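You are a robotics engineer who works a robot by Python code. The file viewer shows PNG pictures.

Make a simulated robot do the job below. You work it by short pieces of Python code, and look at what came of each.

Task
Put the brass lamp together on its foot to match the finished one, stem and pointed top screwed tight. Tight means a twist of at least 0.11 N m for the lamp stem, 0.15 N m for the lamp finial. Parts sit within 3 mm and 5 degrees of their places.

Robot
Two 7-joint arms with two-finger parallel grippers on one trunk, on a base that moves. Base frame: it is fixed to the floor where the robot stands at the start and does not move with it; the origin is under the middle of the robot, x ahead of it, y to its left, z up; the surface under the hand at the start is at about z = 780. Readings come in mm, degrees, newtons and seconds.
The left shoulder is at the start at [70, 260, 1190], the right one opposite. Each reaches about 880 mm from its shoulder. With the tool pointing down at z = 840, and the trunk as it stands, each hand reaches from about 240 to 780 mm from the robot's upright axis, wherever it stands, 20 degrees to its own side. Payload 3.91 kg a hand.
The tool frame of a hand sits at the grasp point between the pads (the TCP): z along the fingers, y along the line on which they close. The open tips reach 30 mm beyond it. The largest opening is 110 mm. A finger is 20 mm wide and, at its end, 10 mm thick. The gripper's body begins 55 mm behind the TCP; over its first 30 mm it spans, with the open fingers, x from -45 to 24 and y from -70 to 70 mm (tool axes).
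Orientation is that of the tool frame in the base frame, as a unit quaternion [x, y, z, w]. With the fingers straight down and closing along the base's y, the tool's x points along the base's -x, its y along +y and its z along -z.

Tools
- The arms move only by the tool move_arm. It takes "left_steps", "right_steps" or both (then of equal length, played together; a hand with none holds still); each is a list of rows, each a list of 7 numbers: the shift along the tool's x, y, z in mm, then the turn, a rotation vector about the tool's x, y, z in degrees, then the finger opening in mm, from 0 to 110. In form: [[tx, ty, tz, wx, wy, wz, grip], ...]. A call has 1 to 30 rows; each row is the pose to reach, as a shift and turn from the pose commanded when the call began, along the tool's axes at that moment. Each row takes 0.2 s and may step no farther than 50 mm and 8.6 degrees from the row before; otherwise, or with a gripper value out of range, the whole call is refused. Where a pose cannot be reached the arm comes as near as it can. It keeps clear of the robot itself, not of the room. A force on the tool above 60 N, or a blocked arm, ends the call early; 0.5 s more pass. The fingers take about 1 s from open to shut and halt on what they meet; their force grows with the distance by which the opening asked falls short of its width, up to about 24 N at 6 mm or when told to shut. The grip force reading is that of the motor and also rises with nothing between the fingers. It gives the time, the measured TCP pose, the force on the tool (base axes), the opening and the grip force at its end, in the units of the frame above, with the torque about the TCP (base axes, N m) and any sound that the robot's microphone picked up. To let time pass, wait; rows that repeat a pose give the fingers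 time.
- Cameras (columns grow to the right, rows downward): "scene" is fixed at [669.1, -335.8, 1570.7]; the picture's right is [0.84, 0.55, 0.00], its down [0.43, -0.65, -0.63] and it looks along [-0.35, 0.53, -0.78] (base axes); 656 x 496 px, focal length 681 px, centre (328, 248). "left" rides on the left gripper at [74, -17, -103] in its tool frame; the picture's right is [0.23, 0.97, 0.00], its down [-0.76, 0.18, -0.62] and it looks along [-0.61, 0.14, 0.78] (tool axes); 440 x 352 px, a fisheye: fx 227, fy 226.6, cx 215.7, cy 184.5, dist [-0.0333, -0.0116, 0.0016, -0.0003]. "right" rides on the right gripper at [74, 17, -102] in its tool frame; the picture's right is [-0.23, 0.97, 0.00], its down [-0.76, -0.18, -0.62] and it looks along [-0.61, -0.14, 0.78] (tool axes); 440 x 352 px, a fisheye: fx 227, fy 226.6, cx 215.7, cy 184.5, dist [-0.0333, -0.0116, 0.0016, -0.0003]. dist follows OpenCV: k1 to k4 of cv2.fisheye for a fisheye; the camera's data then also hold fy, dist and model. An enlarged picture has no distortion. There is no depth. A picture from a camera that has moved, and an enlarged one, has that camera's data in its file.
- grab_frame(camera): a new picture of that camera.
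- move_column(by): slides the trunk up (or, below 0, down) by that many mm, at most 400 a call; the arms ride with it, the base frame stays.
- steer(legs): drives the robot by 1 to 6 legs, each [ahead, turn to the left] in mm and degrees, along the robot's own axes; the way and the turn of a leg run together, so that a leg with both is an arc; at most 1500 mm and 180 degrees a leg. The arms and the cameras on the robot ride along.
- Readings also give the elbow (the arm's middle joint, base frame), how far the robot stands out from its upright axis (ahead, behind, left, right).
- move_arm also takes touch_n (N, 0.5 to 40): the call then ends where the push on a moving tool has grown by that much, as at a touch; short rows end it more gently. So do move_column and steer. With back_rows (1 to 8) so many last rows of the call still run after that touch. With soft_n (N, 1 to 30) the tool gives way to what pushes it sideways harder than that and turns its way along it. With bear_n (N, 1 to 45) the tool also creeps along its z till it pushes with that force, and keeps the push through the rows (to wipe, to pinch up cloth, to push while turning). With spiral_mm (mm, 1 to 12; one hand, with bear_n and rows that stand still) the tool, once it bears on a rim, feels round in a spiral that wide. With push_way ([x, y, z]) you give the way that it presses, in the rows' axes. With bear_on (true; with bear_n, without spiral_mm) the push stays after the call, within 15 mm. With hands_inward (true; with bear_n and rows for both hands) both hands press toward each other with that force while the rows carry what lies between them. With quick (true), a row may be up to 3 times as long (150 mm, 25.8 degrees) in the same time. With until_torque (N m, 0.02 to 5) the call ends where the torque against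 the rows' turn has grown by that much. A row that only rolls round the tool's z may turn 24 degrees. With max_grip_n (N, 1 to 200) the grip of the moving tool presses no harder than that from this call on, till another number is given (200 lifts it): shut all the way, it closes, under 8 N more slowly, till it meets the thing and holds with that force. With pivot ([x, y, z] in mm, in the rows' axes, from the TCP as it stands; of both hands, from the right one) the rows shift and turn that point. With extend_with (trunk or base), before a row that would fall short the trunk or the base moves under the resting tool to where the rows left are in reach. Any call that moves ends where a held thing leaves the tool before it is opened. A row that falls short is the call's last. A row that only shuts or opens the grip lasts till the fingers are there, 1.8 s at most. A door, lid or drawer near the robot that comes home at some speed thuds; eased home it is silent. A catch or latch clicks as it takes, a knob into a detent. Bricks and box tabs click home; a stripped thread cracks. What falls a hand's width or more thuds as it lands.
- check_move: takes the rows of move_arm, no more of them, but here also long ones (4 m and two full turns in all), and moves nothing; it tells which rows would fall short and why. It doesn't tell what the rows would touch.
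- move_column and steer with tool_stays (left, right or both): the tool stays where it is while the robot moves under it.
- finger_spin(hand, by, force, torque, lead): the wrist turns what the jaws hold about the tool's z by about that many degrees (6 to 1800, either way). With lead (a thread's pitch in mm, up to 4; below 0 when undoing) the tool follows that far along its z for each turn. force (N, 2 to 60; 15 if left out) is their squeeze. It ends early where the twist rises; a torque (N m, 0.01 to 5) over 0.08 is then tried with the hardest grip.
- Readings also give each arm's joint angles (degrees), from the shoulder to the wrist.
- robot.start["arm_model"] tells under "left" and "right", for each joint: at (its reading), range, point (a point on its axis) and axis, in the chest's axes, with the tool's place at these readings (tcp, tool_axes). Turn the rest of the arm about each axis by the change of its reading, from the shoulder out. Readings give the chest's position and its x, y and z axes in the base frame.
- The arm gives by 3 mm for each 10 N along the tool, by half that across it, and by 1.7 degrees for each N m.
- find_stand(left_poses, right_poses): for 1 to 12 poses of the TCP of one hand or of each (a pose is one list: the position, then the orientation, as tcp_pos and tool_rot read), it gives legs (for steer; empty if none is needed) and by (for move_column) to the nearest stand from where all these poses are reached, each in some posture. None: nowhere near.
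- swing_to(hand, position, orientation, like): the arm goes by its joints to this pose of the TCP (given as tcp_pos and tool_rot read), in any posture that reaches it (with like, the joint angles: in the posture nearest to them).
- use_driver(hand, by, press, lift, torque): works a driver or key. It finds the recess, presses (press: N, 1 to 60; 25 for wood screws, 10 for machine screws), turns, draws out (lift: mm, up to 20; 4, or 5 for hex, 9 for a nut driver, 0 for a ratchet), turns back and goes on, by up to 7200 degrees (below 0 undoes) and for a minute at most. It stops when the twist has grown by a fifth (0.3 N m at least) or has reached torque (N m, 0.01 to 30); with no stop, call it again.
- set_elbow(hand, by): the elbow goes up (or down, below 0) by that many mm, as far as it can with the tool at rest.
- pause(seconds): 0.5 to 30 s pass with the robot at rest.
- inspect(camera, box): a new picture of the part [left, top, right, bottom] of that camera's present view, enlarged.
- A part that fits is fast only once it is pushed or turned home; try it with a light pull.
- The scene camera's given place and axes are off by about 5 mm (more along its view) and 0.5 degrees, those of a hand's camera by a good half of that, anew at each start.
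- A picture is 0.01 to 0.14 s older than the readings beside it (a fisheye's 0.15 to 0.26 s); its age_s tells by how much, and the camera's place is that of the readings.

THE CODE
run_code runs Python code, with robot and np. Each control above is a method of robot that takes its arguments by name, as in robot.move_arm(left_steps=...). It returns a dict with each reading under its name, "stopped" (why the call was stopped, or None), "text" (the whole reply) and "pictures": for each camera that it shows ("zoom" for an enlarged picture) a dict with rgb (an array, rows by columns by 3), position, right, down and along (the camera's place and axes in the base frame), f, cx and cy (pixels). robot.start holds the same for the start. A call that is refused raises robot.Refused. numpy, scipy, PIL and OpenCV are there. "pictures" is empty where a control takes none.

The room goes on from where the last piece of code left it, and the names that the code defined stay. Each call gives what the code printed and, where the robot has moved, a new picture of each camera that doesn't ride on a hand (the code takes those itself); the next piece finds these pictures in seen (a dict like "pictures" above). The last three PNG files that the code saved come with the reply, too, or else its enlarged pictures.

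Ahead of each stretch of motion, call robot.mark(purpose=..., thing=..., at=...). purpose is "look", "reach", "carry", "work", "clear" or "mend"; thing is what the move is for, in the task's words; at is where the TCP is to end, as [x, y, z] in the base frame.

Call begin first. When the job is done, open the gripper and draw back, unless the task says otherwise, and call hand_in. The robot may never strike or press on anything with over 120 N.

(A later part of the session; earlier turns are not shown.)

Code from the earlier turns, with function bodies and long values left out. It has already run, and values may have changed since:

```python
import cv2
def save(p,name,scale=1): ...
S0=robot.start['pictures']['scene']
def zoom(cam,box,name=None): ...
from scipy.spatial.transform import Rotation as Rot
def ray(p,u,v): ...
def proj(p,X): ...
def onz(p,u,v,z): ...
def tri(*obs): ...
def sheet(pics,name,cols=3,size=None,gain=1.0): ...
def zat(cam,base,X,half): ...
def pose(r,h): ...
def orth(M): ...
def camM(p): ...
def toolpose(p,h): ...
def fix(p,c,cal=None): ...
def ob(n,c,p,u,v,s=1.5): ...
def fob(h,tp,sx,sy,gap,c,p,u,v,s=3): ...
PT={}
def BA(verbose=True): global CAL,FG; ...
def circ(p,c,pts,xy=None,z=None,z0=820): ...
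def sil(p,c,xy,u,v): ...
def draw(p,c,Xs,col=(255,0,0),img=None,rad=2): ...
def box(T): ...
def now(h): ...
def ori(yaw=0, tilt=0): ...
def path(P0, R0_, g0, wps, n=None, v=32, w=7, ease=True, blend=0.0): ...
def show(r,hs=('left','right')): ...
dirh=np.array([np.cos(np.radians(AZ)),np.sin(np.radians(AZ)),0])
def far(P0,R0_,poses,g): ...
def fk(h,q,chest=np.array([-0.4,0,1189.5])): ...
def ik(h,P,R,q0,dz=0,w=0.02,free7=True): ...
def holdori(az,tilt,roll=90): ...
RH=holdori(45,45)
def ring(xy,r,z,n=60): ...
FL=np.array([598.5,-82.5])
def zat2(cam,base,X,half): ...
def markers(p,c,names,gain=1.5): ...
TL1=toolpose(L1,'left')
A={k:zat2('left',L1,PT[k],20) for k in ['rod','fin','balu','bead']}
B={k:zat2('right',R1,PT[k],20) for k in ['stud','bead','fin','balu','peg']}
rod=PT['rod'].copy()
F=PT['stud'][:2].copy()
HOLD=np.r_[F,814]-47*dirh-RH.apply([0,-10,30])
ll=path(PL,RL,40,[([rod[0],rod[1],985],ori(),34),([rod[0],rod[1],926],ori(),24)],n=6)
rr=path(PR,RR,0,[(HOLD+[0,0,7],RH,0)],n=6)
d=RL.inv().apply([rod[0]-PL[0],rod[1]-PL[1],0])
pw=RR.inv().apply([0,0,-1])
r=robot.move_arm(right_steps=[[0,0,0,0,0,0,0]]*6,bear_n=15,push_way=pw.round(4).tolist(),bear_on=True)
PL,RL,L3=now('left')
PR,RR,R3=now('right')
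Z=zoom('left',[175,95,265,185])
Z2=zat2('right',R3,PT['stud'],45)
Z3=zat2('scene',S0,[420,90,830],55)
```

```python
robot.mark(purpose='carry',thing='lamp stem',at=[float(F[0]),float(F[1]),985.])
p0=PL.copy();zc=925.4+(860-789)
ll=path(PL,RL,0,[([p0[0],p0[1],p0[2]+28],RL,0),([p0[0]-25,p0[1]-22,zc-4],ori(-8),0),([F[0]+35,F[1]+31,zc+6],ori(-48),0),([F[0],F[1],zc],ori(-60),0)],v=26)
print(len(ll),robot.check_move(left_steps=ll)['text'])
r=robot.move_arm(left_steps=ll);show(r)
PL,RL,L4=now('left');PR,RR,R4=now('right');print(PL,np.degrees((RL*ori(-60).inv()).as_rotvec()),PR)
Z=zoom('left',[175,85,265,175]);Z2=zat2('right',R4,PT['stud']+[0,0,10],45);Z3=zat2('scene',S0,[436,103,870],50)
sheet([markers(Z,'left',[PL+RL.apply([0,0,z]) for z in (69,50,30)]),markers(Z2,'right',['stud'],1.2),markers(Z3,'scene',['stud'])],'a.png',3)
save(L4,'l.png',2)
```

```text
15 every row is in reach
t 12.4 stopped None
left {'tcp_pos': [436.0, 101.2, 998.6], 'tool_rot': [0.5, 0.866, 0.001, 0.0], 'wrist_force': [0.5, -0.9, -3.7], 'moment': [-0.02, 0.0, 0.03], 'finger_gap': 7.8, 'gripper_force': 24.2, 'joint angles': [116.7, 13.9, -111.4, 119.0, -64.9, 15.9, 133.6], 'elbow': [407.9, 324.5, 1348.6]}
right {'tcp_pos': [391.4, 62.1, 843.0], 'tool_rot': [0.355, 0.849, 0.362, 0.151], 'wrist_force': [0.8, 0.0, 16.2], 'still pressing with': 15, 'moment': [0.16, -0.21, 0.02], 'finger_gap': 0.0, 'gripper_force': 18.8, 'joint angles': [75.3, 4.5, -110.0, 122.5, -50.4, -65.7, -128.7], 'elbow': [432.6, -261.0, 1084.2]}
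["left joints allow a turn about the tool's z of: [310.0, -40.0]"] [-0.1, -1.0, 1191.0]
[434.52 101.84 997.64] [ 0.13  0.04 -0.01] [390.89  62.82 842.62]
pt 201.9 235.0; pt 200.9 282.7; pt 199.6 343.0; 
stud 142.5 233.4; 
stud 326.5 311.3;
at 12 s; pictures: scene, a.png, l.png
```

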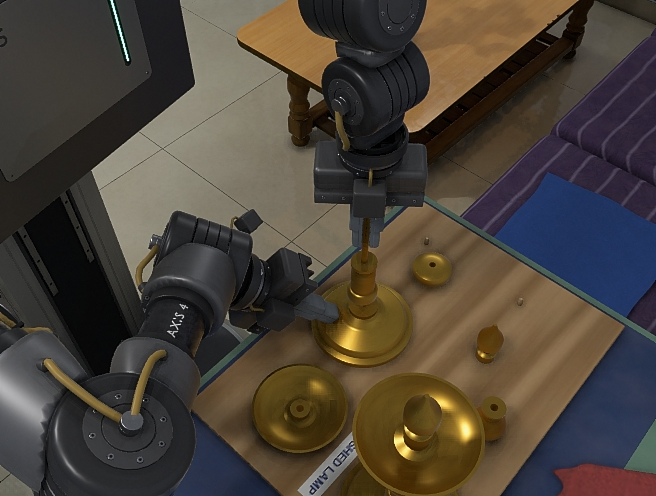

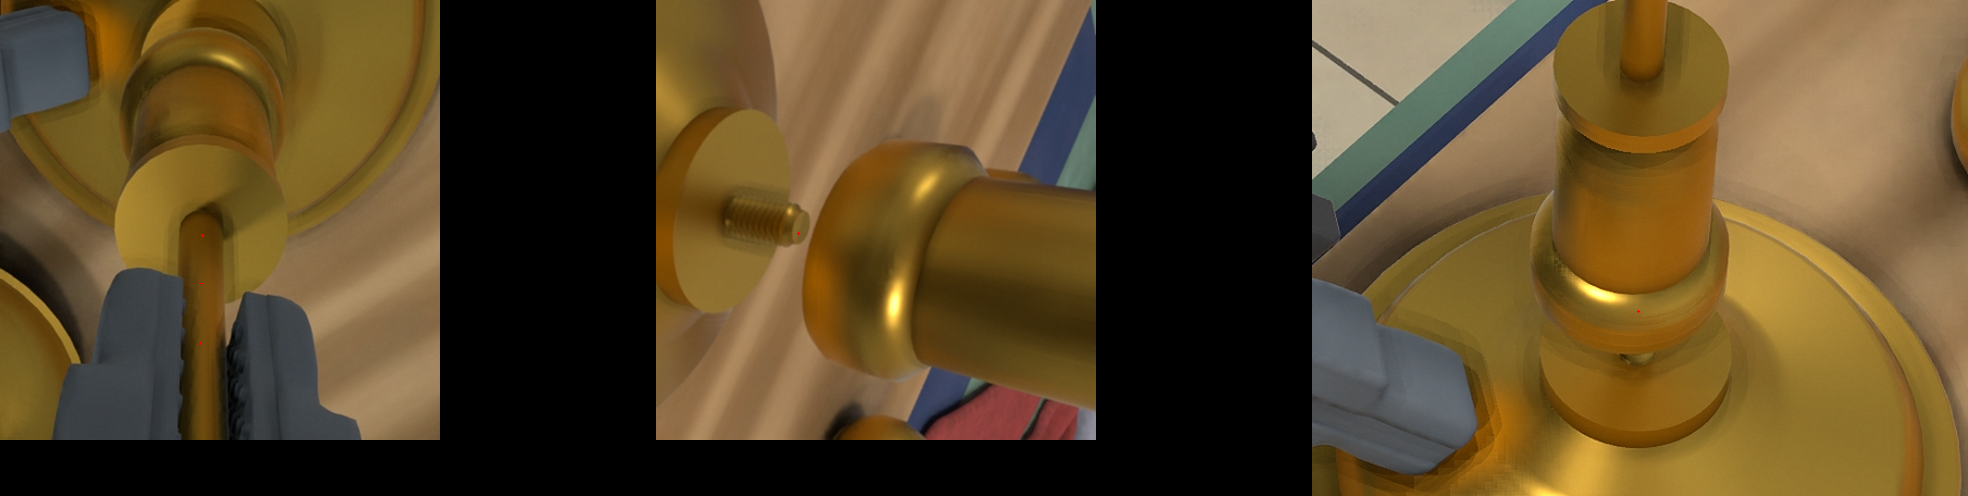

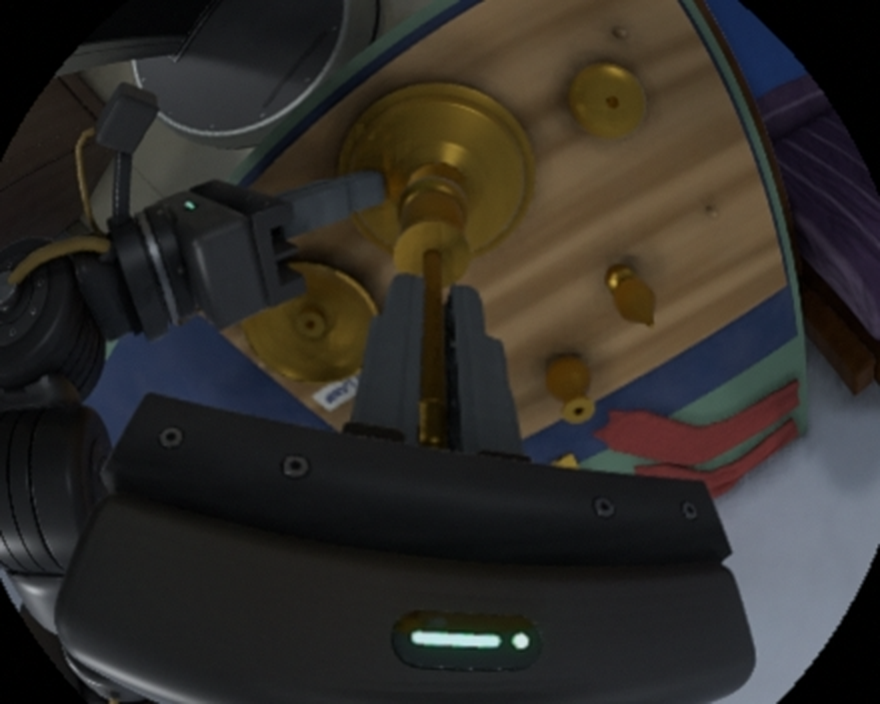

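```python
def rect(p,c,xy,z0,z1,half=25,s=8,gain=1.4,grid=True):
    # view resampled on the vertical plane through xy facing the camera; s px per mm
    q=fix(p,c);o=q['position'];d=np.array(xy)-o[:2];d/=np.linalg.norm(d);e=np.array([d[1],-d[0]])
    us=(np.arange(int(2*half*s))+.5)/s-half;zs=z1-(np.arange(int((z1-z0)*s))+.5)/s
    U,Zz=np.meshgrid(us,zs);X=np.c_[xy[0]+U.ravel()*e[0],xy[1]+U.ravel()*e[1],Zz.ravel()]
    uv=proj(q,X).reshape(U.shape+(2,)).astype(np.float32)
    im=cv2.remap(p['rgb'],uv[...,0],uv[...,1],cv2.INTER_CUBIC)
    im=np.clip(im*float(gain),0,255).astype(np.uint8)
    if grid:
        im[::4,int(half*s)]=(255,0,0)
        for k in range(-int(half)//5*5,int(half)+1,5):
            x=int((half+k)*s)
            if 0<=x<im.shape[1]: im[:8,x]=255;im[-8:,x]=255
    print(c,'right of view =',e.round(3),'centre px',half*s,'top z',z1)
    return {'rgb':im}
V1=rect(Z3,'scene',F,805,955,26,8);V2=rect(Z2,'right',F,805,955,26,8)
Zl=zoom('left',[175,70,265,160]);V3=rect(Zl,'left',F,805,955,26,8)
sheet([V1,V2,V3],'a.png',3)
```

```text
scene right of view = [0.88 0.47] centre px 208 top z 955
right right of view = [ 0.19 -0.98] centre px 208 top z 955
left right of view = [-0.72 -0.69] centre px 208 top z 955
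at 12 s; pictures: a.png
```

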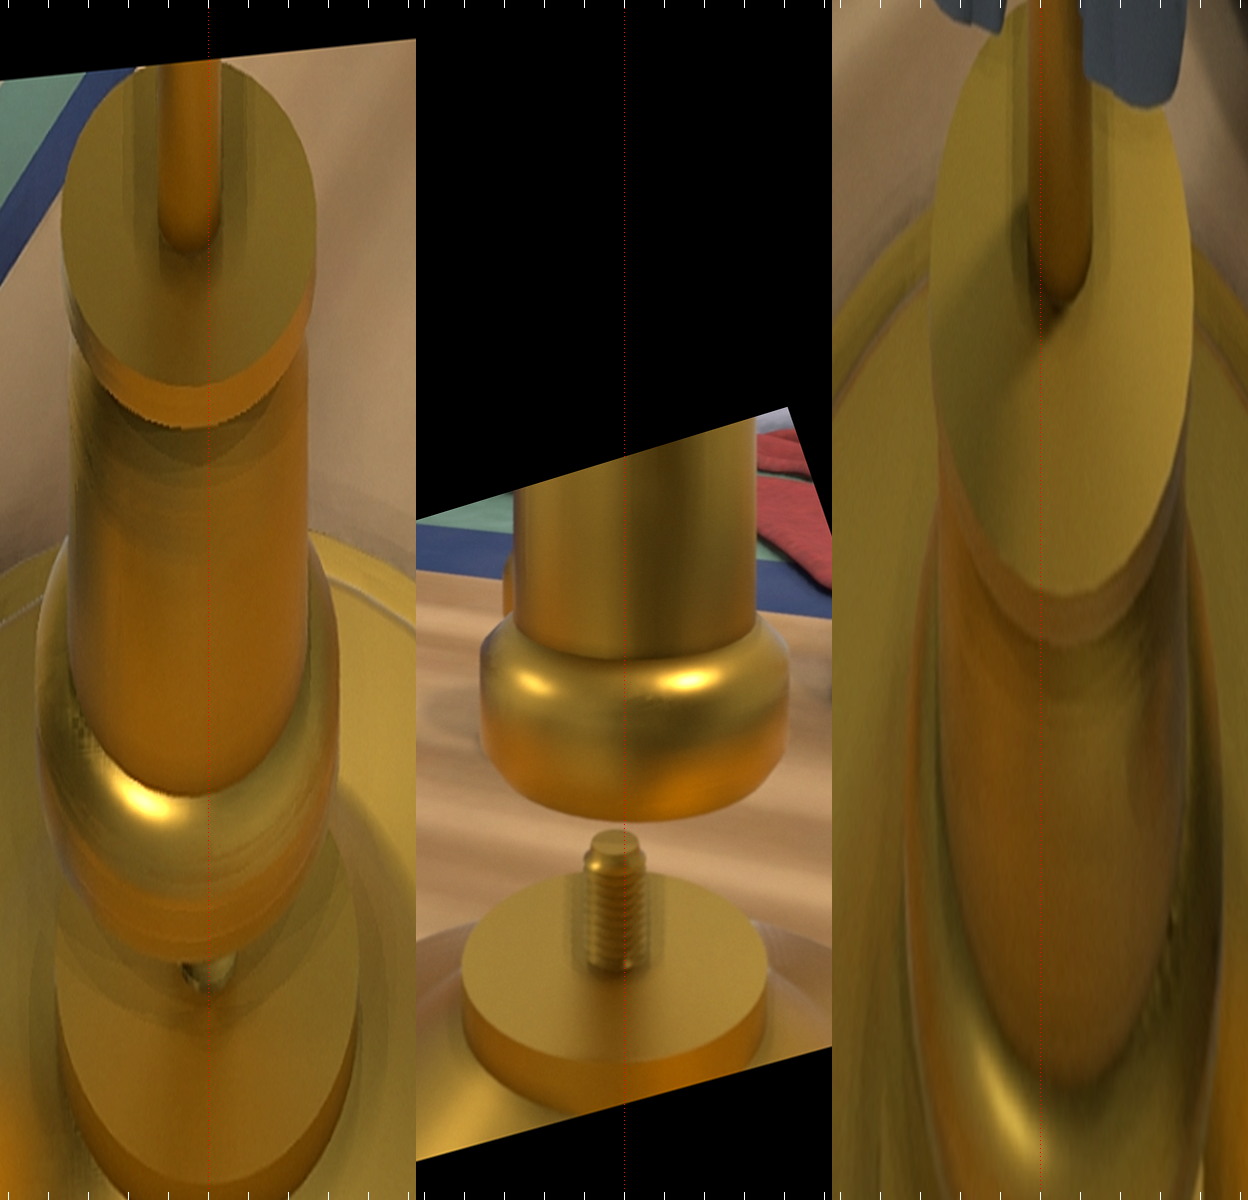

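```python
def nudge(R,dxyz,g,fr=(0.6,1,1),rot=None):
    d=R.inv().apply(dxyz);w=np.zeros(3) if rot is None else R.inv().apply(rot)
    return [[float(x) for x in np.r_[d*f,w*f,g]] for f in fr]
r=robot.move_arm(left_steps=nudge(RL,[1.35,2.8,-5],0,(0.6,1)));show(r,['left'])
PL,RL,L4=now('left');PR,RR,R4=now('right');print(PL,np.degrees((RL*ori(-60).inv()).as_rotvec()),PR)
Z2=zat2('right',R4,PT['stud']+[0,0,10],45);Z3=zat2('scene',S0,[436,103,870],50)
V1=rect(Z3,'scene',F,805,905,26,8);V2=rect(Z2,'right',F,805,905,26,8)
sheet([V1,V2],'a.png',3)
```

```text
t 13.3 stopped None
left {'tcp_pos': [437.2, 105.4, 993.0], 'tool_rot': [0.5, 0.866, 0.0, -0.001], 'wrist_force': [-0.8, 0.2, -3.8], 'moment': [-0.02, 0.01, -0.02], 'finger_gap': 7.8, 'gripper_force': 23.7, 'joint angles': [116.1, 14.5, -112.0, 118.9, -64.9, 15.1, 132.9], 'elbow': [411.6, 325.0, 1345.9]}
["left joints allow a turn about the tool's z of: [310.0, -40.0]"] [0.1, -0.9, 1190.9]
[437.44 105.93 994.31] [ 0.08 -0.09 -0.02] [390.89  62.84 842.72]
scene right of view = [0.88 0.47] centre px 208 top z 905
right right of view = [ 0.19 -0.98] centre px 208 top z 905
at 13 s; pictures: scene, a.png
```

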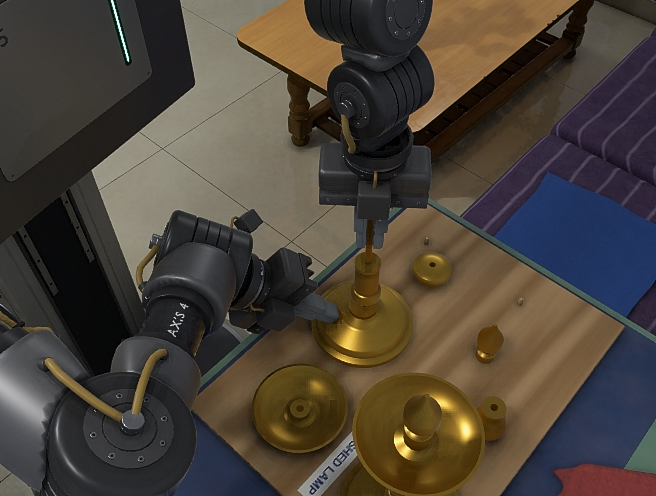

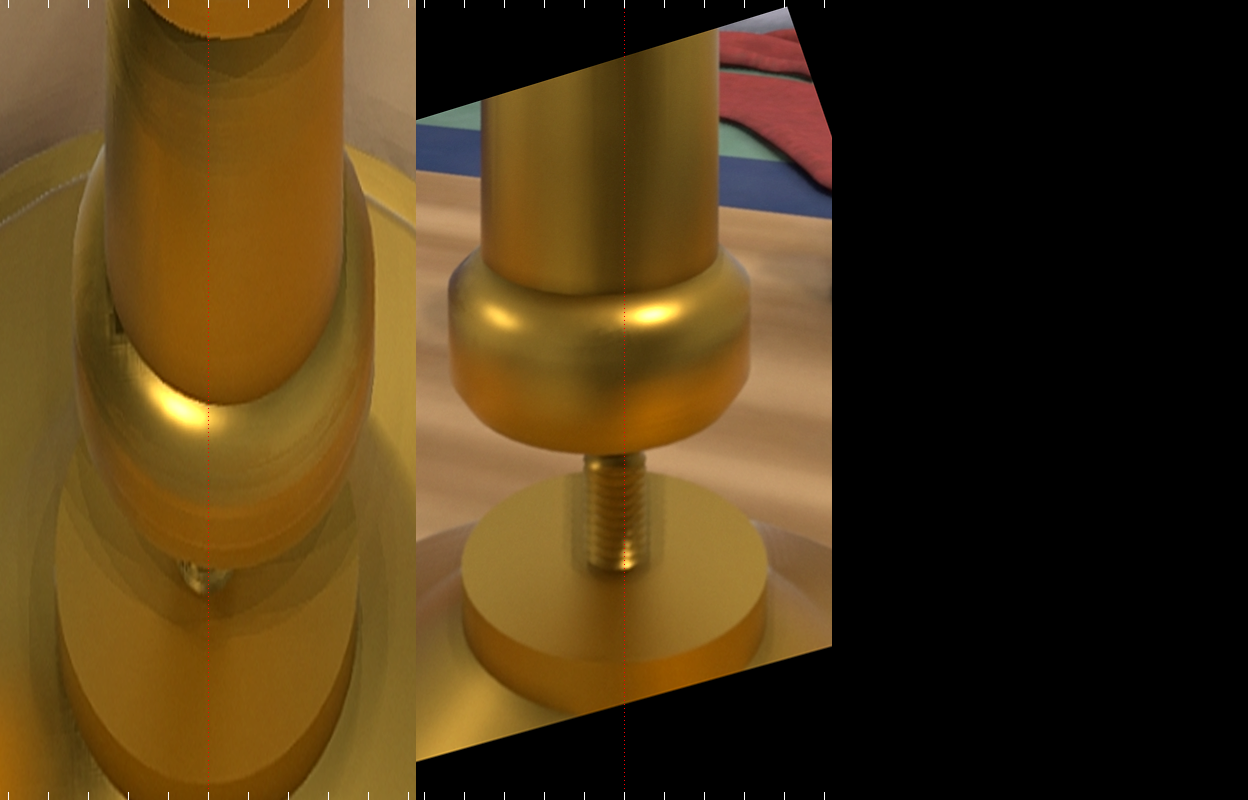

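```python
lat=np.array([-1.1,-2.2,0])
rows=[]
for dz in (0.5,1,1.5,2.5,4,5.5,7,8.5,10,11.5,13,14.5,16):
    d=RL.inv().apply(lat+[0,0,-dz]);rows.append([float(d[0]),float(d[1]),float(d[2]),0,0,0,0])
r=robot.move_arm(left_steps=rows,touch_n=4);show(r,['left'])
PL,RL,L4=now('left');PR,RR,R4=now('right');print(PL,np.degrees((RL*ori(-60).inv()).as_rotvec()),PR)
Z2=zat2('right',R4,PT['stud']+[0,0,10],45);Z3=zat2('scene',S0,[436,103,870],50)
V1=rect(Z3,'scene',F,805,905,26,8);V2=rect(Z2,'right',F,805,905,26,8)
sheet([V1,V2],'a.png',2)
```

```text
t 16.5 stopped stopped in row 13 (left hand): the force on the tool changed by as much as was asked; the commanded pose now lies on the row's line, as far along as the tool got
left {'tcp_pos': [436.3, 103.3, 977.1], 'tool_rot': [0.5, 0.866, 0.0, 0.0], 'wrist_force': [1.7, 0.3, -3.7], 'moment': [-0.01, 0.01, -0.03], 'finger_gap': 7.8, 'gripper_force': 23.9, 'joint angles': [114.8, 13.7, -113.2, 118.9, -63.9, 13.2, 133.3], 'elbow': [416.5, 323.1, 1332.9]}
["left joints allow a turn about the tool's z of: [310.0, -40.0]", "stopped in row 13 (left hand): the force on the tool changed by as much as was asked; the commanded pose now lies on the row's line, as far along as the tool got"] [-1.3, 0.2, 1190.3]
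[436.11 102.76 978.43] [ 0.08 -0.01 -0.1 ] [390.9   62.74 842.61]
scene right of view = [0.88 0.47] centre px 208 top z 905
right right of view = [ 0.19 -0.98] centre px 208 top z 905
at 17 s; pictures: scene, a.png
```

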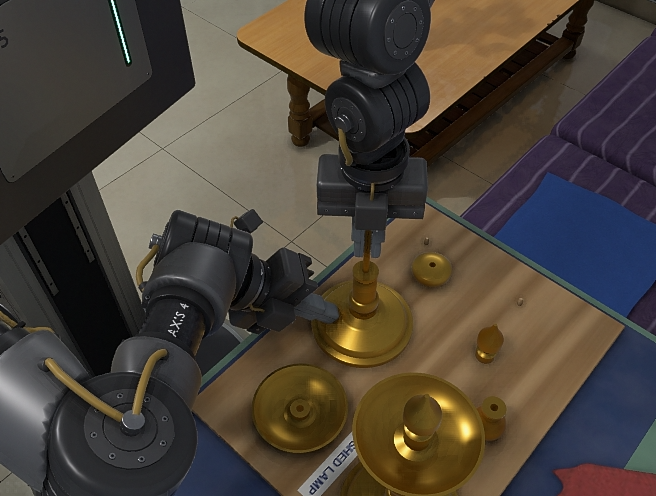

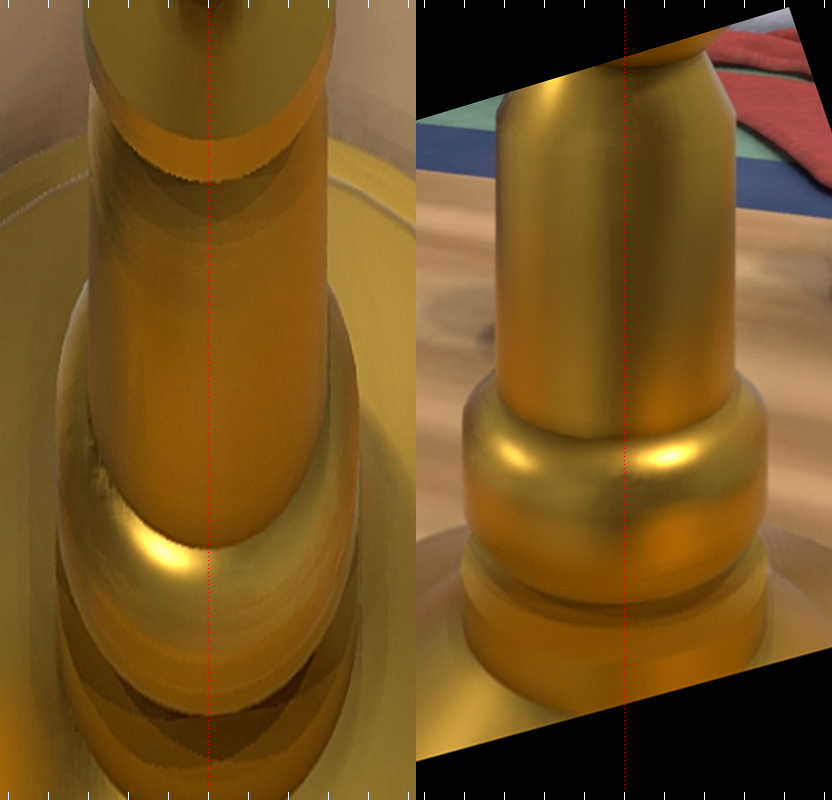

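```python
robot.mark(purpose='work',thing='lamp stem (screw tight)',at=[float(F[0]),float(F[1]),975.])
r=robot.finger_spin(hand='left',by=1440,force=24,torque=0.18,lead=1.25);show(r)
print({k:v for k,v in r.items() if not k.startswith(('left_','right_')) and k not in('text','pictures')})
PL,RL,L4=now('left');PR,RR,R4=now('right');print(PL,RL.as_euler('zyx',degrees=True),PR)
Z2=zat2('right',R4,PT['stud']+[0,0,0],45);Z3=zat2('scene',S0,[436,103,870],50)
V1=rect(Z3,'scene',F,805,905,26,8);V2=rect(Z2,'right',F,805,905,26,8)
sheet([V1,V2],'a.png',2);save(L4,'l.png',2)
```

```text
t 74.8 stopped None
left {'tcp_pos': [436.9, 104.5, 973.9], 'tool_rot': [-0.083, 0.996, 0.005, 0.007], 'wrist_force': [-0.4, 0.1, 0.4], 'mean force': [0.41, 0.3, -0.18], 'moment': [0.0, 0.01, -0.01], 'finger_gap': 14.7, 'gripper_force': 0.0, 'joint angles': [101.8, 16.2, -95.6, 117.9, -83.5, 8.4, -158.9], 'elbow': [435.9, 335.1, 1265.0]}
right {'tcp_pos': [390.7, 62.4, 842.9], 'tool_rot': [0.355, 0.848, 0.363, 0.15], 'wrist_force': [0.1, 0.2, 14.9], 'mean force': [0.18, -0.25, 15.21], 'still pressing with': 15, 'moment': [0.14, -0.21, -0.04], 'finger_gap': 0.0, 'gripper_force': 18.7, 'joint angles': [75.2, 4.6, -110.1, 122.4, -49.8, -65.8, -129.2], 'elbow': [432.3, -262.4, 1082.7]}
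['fingers rolled: 1190.0', 'strokes: 7'] [-0.4, 0.0, 1192.0]
{'stopped': None, 't': 74.8, 'trunk travel left (down, up)': [-700.0, 240.0], 'robot x, y, heading': [2.1, 2.1, -0.0], 'stands out': [512.0, 284.0, 399.0, 341.0], 'chest position': [-0.4, 0.0, 1192.0], 'chest axes': [[1.0, 0.0, 0.0009], [0.0, 1.0, 0.0002], [-0.0009, -0.0002, 1.0]], 'fingers rolled': 1190.0, 'strokes': 7}
[436.62 104.   974.75] [ 170.62    0.79 -179.28] [390.4   62.83 842.42]
scene right of view = [0.88 0.47] centre px 208 top z 905
right right of view = [ 0.19 -0.98] centre px 208 top z 905
at 75 s; pictures: scene, a.png, l.png
```

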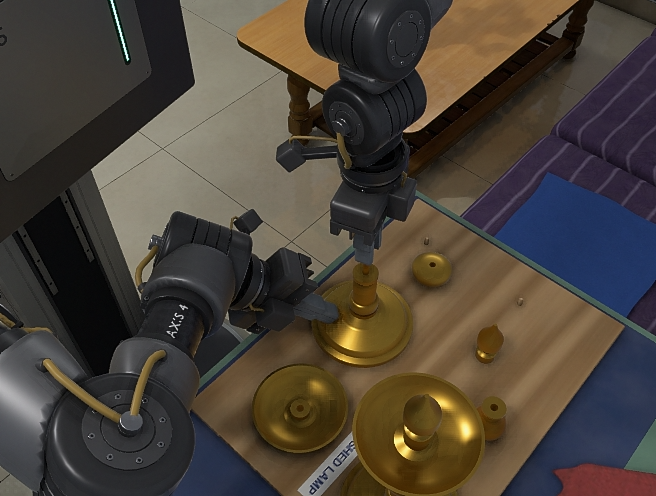

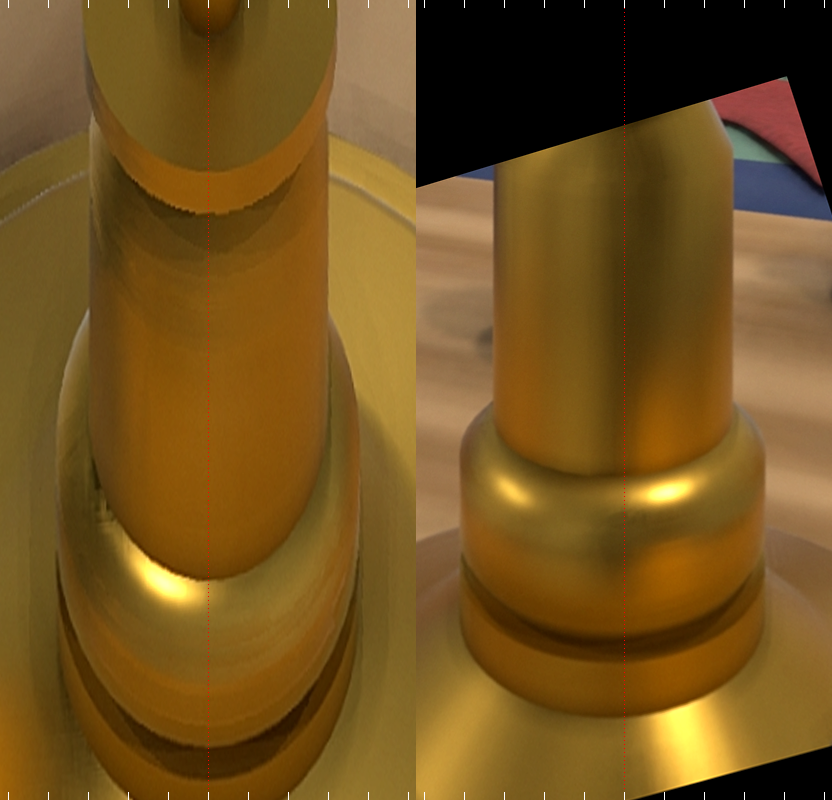

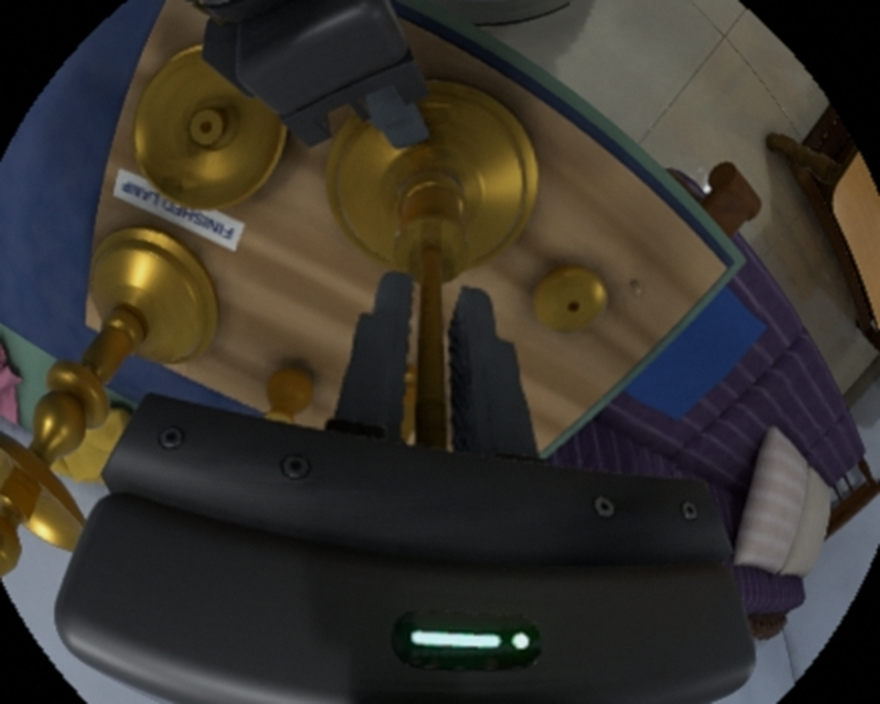

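```python
print(r['text'])
Zfl=zoom('left',[0,150,70,300],'a.png')
Zj=zat2('right',R4,np.r_[F,836],30)
V=rect(Zj,'right',F,815,865,26,14,grid=False)
Zk=zat2('left',L4,np.r_[FL,836],20)
sheet([V,rect(Zk,'left',FL,815,865,26,14,grid=False)],'b.png',2)
```

```text
t: 74.8
left_tcp_pos: [436.9, 104.5, 973.9]
left_tool_rot: [-0.083, 0.996, 0.005, 0.007]
left_wrist_force: [-0.4, 0.1, 0.4]
left_mean force: [0.41, 0.3, -0.18]
left_moment: [0.0, 0.01, -0.01]
left_finger_gap: 14.7
left_gripper_force: 0.0
left_joint angles: [101.8, 16.2, -95.6, 117.9, -83.5, 8.4, -158.9]
left_elbow: [435.9, 335.1, 1265.0]
right_tcp_pos: [390.7, 62.4, 842.9]
right_tool_rot: [0.355, 0.848, 0.363, 0.15]
right_wrist_force: [0.1, 0.2, 14.9]
right_mean force: [0.18, -0.25, 15.21]
right_still pressing with: 15
right_moment: [0.14, -0.21, -0.04]
right_finger_gap: 0.0
right_gripper_force: 18.7
right_joint angles: [75.2, 4.6, -110.1, 122.4, -49.8, -65.8, -129.2]
right_elbow: [432.3, -262.4, 1082.7]
trunk travel left (down, up): [-700.0, 240.0]
robot x, y, heading: [2.1, 2.1, -0.0]
stands out: [512.0, 284.0, 399.0, 341.0]
chest position: [-0.4, 0.0, 1192.0]
chest axes: [[1.0, 0.0, 0.0009], [0.0, 1.0, 0.0002], [-0.0009, -0.0002, 1.0]]
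fingers rolled: 1190.0
strokes: 7
right right of view = [ 0.19 -0.98] centre px 364 top z 865
left right of view = [-0.55 -0.83] centre px 364 top z 865
at 75 s; pictures: a.png, b.png
```

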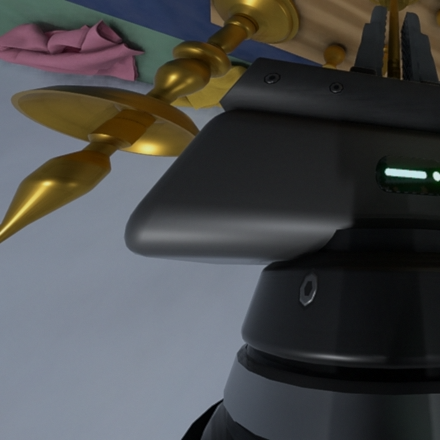

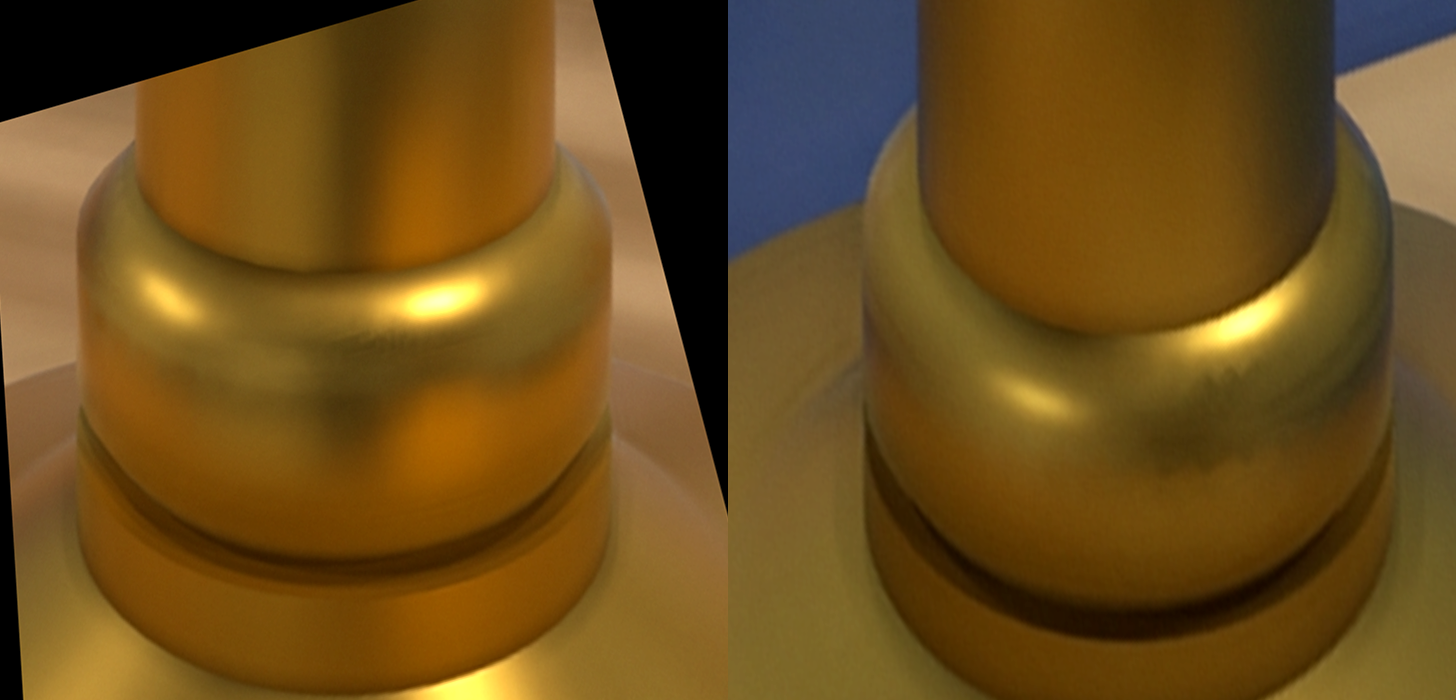

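```python
r=robot.finger_spin(hand='left',by=850,force=24,torque=0.18,lead=1.25);show(r)
PL,RL,L4=now('left');PR,RR,R4=now('right');print(PL,RL.as_euler('zyx',degrees=True),PR)
Zj2=zat2('right',R4,np.r_[F,836],30)
sheet([V,rect(Zj2,'right',F,815,865,26,14,grid=False)],'b.png',2)
```

```text
t 107.7 stopped it turns too hard, or the strokes slip, at about 0.13 N m
left {'tcp_pos': [436.5, 105.4, 975.2], 'tool_rot': [-0.686, 0.728, 0.0, 0.0], 'wrist_force': [0.0, 0.4, 0.1], 'mean force': [-0.09, -0.24, -0.19], 'moment': [-0.02, 0.02, 0.01], 'finger_gap': 14.7, 'gripper_force': 0.1, 'joint angles': [101.5, 16.9, -95.1, 117.7, -83.3, 8.9, -82.6], 'elbow': [435.2, 339.6, 1264.4]}
right {'tcp_pos': [390.5, 62.4, 842.8], 'tool_rot': [0.356, 0.849, 0.361, 0.15], 'wrist_force': [-0.9, -0.8, 14.7], 'mean force': [0.08, -0.68, 15.1], 'still pressing with': 15, 'moment': [0.1, -0.19, -0.01], 'finger_gap': 0.0, 'gripper_force': 18.3, 'joint angles': [75.1, 4.6, -110.1, 122.4, -49.8, -65.7, -129.2], 'elbow': [432.3, -262.4, 1082.7]}
['fingers rolled: 250.0', 'strokes: 4', 'stopped: it turns too hard, or the strokes slip, at about 0.13 N m'] [-0.5, 0.0, 1192.0]
[437.1  106.6  974.05] [  93.51    0.08 -179.95] [390.66  61.5  841.91]
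right right of view = [ 0.19 -0.98] centre px 364 top z 865
at 108 s; pictures: scene, b.png
```

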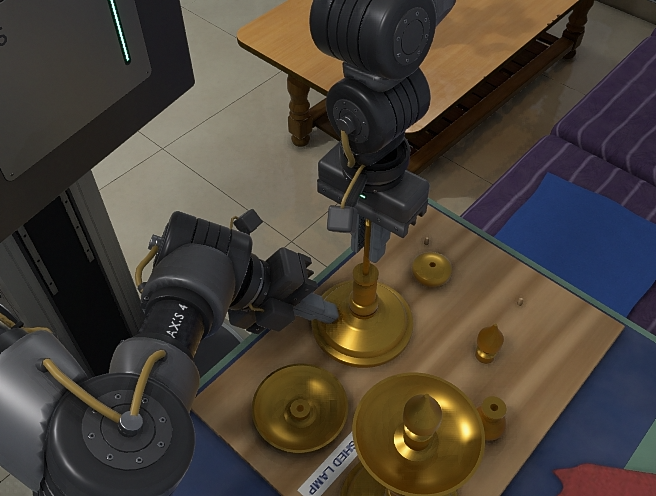

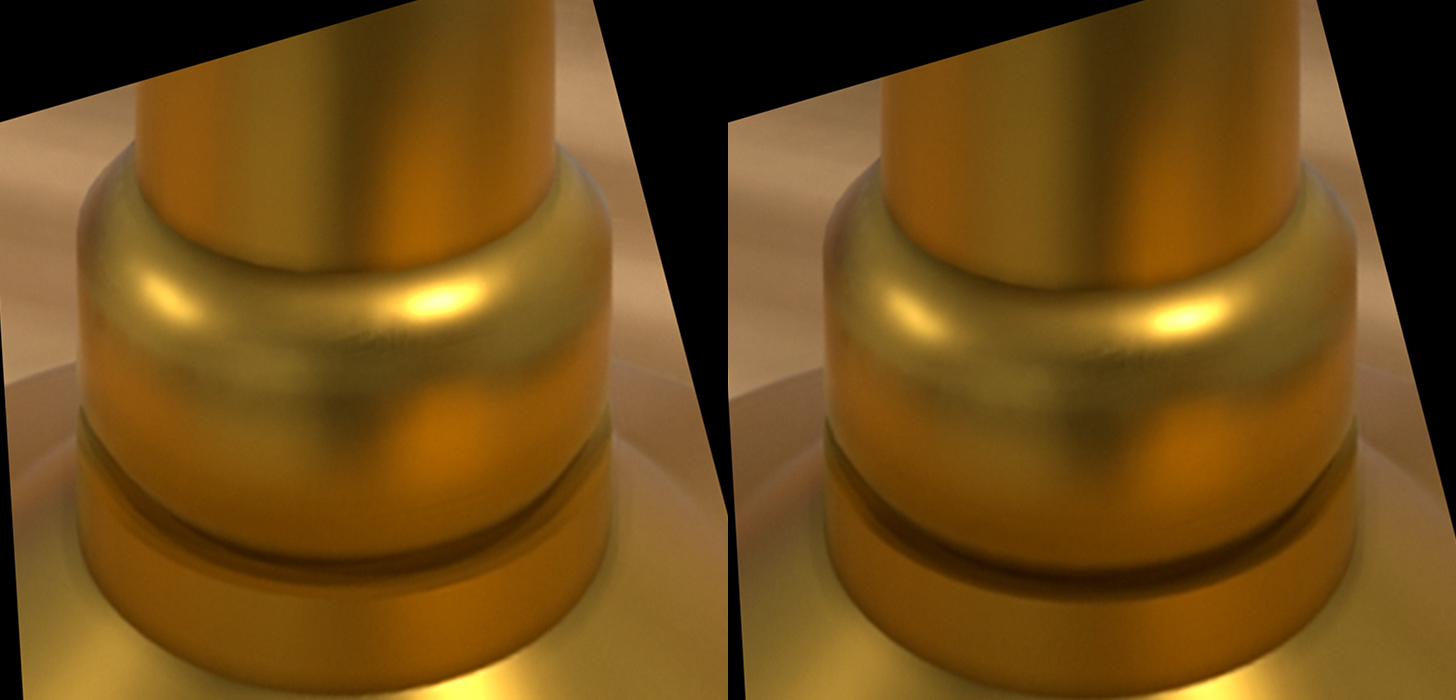

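```python
qL=np.array(r['left_joint angles'])
bead=PT['bead'].copy()
for yaw in (90,110,135):
    Rb=ori(yaw,-25)
    for nm,C in (('pick',[bead[0],bead[1],799]),('over',[F[0],F[1],1030]),('seat',[F[0],F[1],912])):
        print(yaw,nm,*ik('left',np.array(C)-Rb.apply([0,0,24]),Rb,qL))
RB=ori(110,-25)
pre=np.array([bead[0],bead[1],799+45])-RB.apply([0,0,24])
ll=path(PL,RL,15,[(PL+[1,30,2],ori(87,-2),40),([452,195,945],ori(97,-14),78),(pre,RB,78)],v=30)
print(len(ll),pre,robot.check_move(left_steps=ll)['text'])
for row in ll:
    P=PL+RL.apply(row[:3]);R=RL*Rot.from_rotvec(np.radians(row[3:6]));print(P.round(0),(P+R.apply([74,-17,-102])).round(0),(P+R.apply([24,0,-55])).round(0),row[6])
```

```text
90 pick [  79.6    49.19 -101.23  106.53  -52.87    2.48 -125.42] 0.009370268495243163 [ 334.22  526.53 1135.02]
90 over [101.41  35.93 -82.63 124.49 -70.51  14.81 -84.81] 0.003467049074768318 [ 386.62  457.14 1257.84]
90 seat [ 88.17  35.93 -90.42 122.9  -64.58  -0.57 -93.59] 0.005792437857488596 [ 393.83  456.93 1179.18]
110 pick [  76.92   51.95  -99.21  113.44  -50.09   -9.53 -105.24] 0.010910728023696211 [ 318.93  539.15 1126.7 ]
110 over [103.08  35.22 -82.87 131.28 -71.56   5.66 -59.25] 0.003607263165463337 [ 386.89  453.09 1267.49]
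110 seat [ 88.28  35.15 -90.57 129.41 -66.5  -11.9  -68.6 ] 0.00514711476385263 [ 396.48  452.53 1179.62]
135 pick [ 75.08  51.43 -98.45 120.44 -51.38 -25.87 -77.14] 0.012084211398382404 [ 319.38  536.75 1118.43]
135 over [107.69  29.49 -85.94 137.52 -76.36  -2.92 -24.28] 0.009154093093561605 [ 396.99  419.35 1296.58]
135 seat [ 91.55  28.55 -94.37 135.37 -73.87 -23.42 -31.07] 0.012301318437400774 [ 416.48  413.73 1196.78]
9 [470.95 238.84 865.75] every row is in reach
[437. 114. 975.] [ 450.   40. 1078.] [ 436.   90. 1030.] 21.639
[438. 136. 976.] [ 451.   64. 1080.] [ 437.  114. 1032.] 39.287
[442. 161. 970.] [ 458.   97. 1079.] [ 442.  142. 1027.] 58.865
[448. 184. 955.] [ 469.  133. 1069.] [ 449.  171. 1013.] 74.696
[454. 202. 938.] [ 478.  160. 1056.] [455. 193. 998.] 78.0
[460. 217. 919.] [ 484.  184. 1039.] [461. 212. 979.] 78.0
[465. 229. 895.] [ 490.  205. 1018.] [466. 228. 955.] 78.0
[469. 237. 874.] [494. 218. 997.] [469. 238. 934.] 78.0
[471. 239. 866.] [495. 222. 989.] [470. 240. 926.] 78.0
at 108 s; pictures: scene
```

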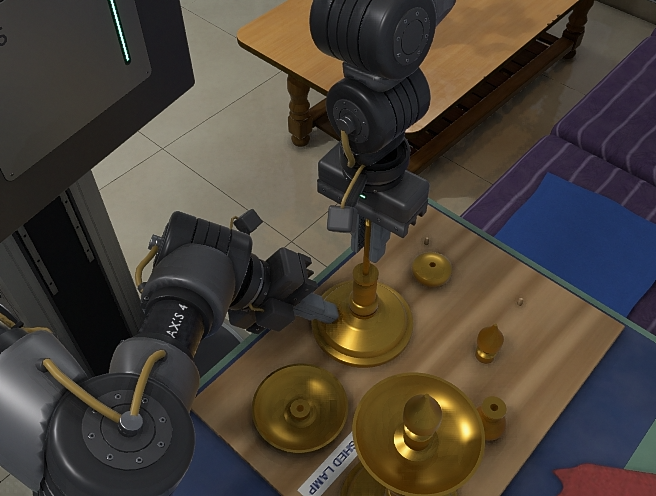

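```python
for row in ll: row[6]=78
robot.mark(purpose='reach',thing='flat bead of the lamp',at=[float(x) for x in pre-[0,0,45]])
r=robot.move_arm(left_steps=ll);show(r,['left'])
CMD=pre.copy()
PL,RL,L5=now('left');print(PL,CMD,np.degrees((RL*RB.inv()).as_rotvec()))
Zb1=zat2('left',L5,bead,45);Zs=zat2('scene',S0,[436,103,1003],16);Zs2=zat2('scene',S0,[474,229,815],55)
sheet([markers(Zb1,'left',['bead'],1.3),markers(Zs,'scene',[np.r_[F,1008]]),markers(Zs2,'scene',['bead'])],'a.png',3);save(L5,'l.png',2)
```

```text
t 109.9 stopped None
left {'tcp_pos': [470.2, 236.2, 864.9], 'tool_rot': [0.802, -0.558, 0.176, 0.124], 'wrist_force': [0.8, 0.1, 0.4], 'moment': [0.04, 0.01, -0.01], 'finger_gap': 77.5, 'gripper_force': 0.1, 'joint angles': [87.8, 51.9, -106.1, 117.7, -49.9, -6.3, -98.3], 'elbow': [325.9, 539.4, 1173.3]}
["left joints allow a turn about the tool's z of: [70.0, -270.0]"] [-1.1, 0.3, 1191.1]
[470.92 237.46 865.05] [470.95 238.84 865.75] [0.2  0.15 0.23]
bead 223.6 233.0; 
pt 343.2 208.7; 
bead 331.3 264.4;
at 110 s; pictures: scene, a.png, l.png
```

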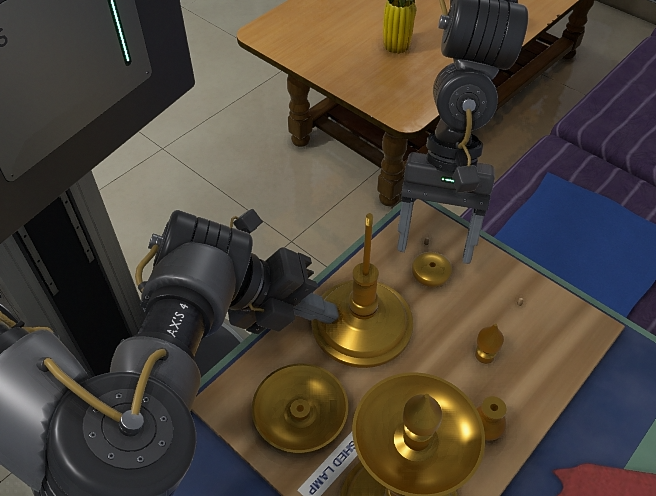

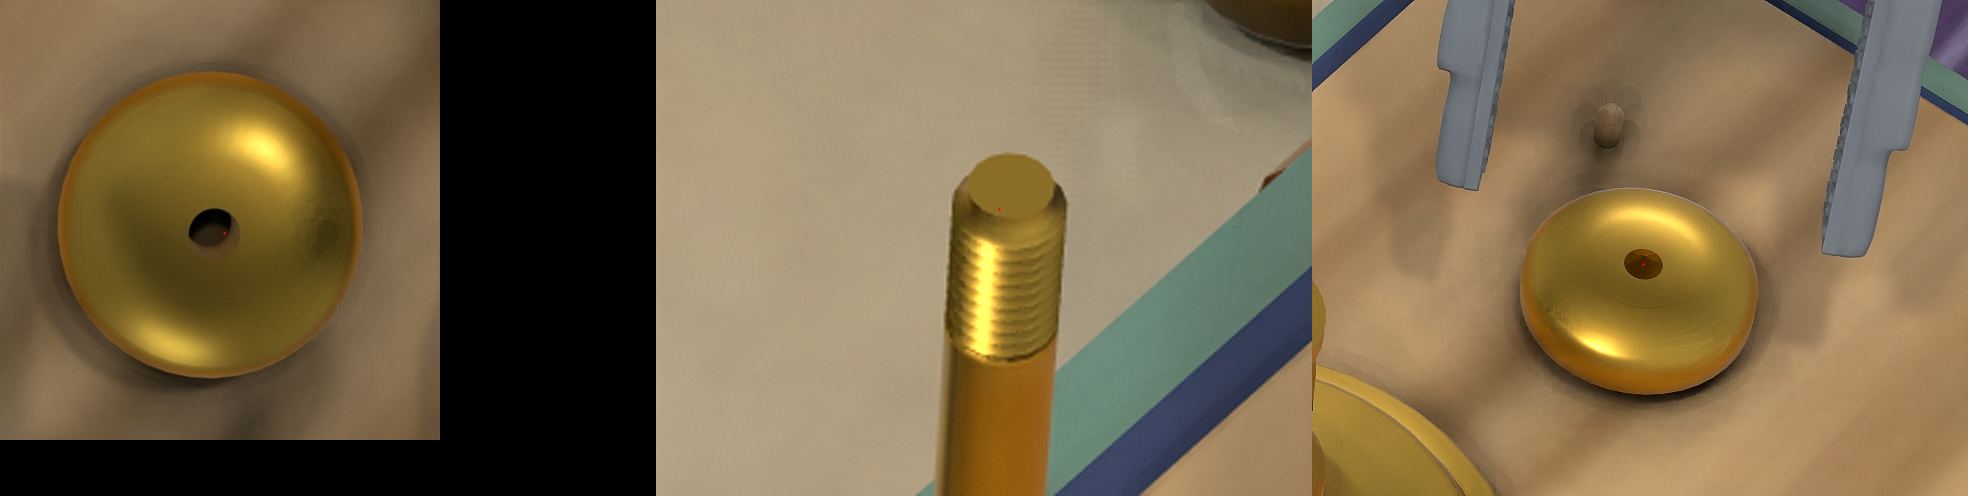

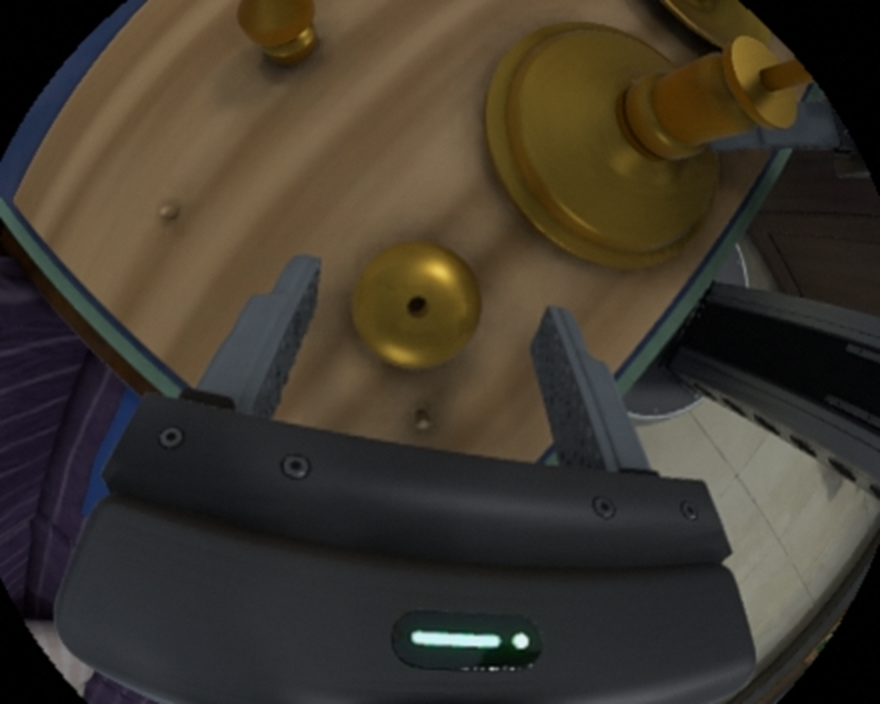

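```python
RODTOP=None
print('rod top',sil(Zs,'scene',F,355.5,185.5),onz(fix(Zs,'scene'),355.5,185.5,1010))
bs=onz(fix(Zb1,'left'),214.5,233,809.5);print(bs)
tgt=np.array([bs[0],bs[1],798.8])-RB.apply([0,0,25])
base=(PL+CMD)/2
ll=path(base,RB,78,[(tgt,RB,70)],n=4)
for row in ll: row[6]=70
r=robot.move_arm(left_steps=ll);show(r,['left']);CMD=tgt.copy()
PL,RL,L5=now('left');print(PL,CMD,np.degrees((RL*RB.inv()).as_rotvec()))
Zb1=zat2('left',L5,bead,70);Zs2=zat2('scene',S0,[474,229,805],55)
sheet([markers(Zb1,'left',[PL+RL.apply([0,0,25])+[0,0,10.7]],1.3),markers(Zs2,'scene',['bead'])],'a.png',2)
```

```text
rod top (np.float64(0.7), np.float64(1010.5)) [ 436.64  104.21 1010.  ]
[475.77 230.14 809.5 ]
t 111.1 stopped None
left {'tcp_pos': [472.0, 239.3, 822.0], 'tool_rot': [0.802, -0.557, 0.176, 0.124], 'wrist_force': [0.8, 0.1, -0.6], 'moment': [-0.01, 0.0, 0.01], 'finger_gap': 70.3, 'gripper_force': 0.0, 'joint angles': [82.1, 51.1, -107.1, 113.6, -45.7, -8.7, -103.6], 'elbow': [327.9, 536.4, 1143.3]}
["left joints allow a turn about the tool's z of: [70.0, -280.0]"] [-1.1, 0.4, 1191.1]
[471.64 240.81 822.54] [472.15 240.07 821.46] [0.18 0.14 0.25]
pt 213.6 239.2; 
bead 337.3 237.8;
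at 111 s; pictures: scene, a.png
```

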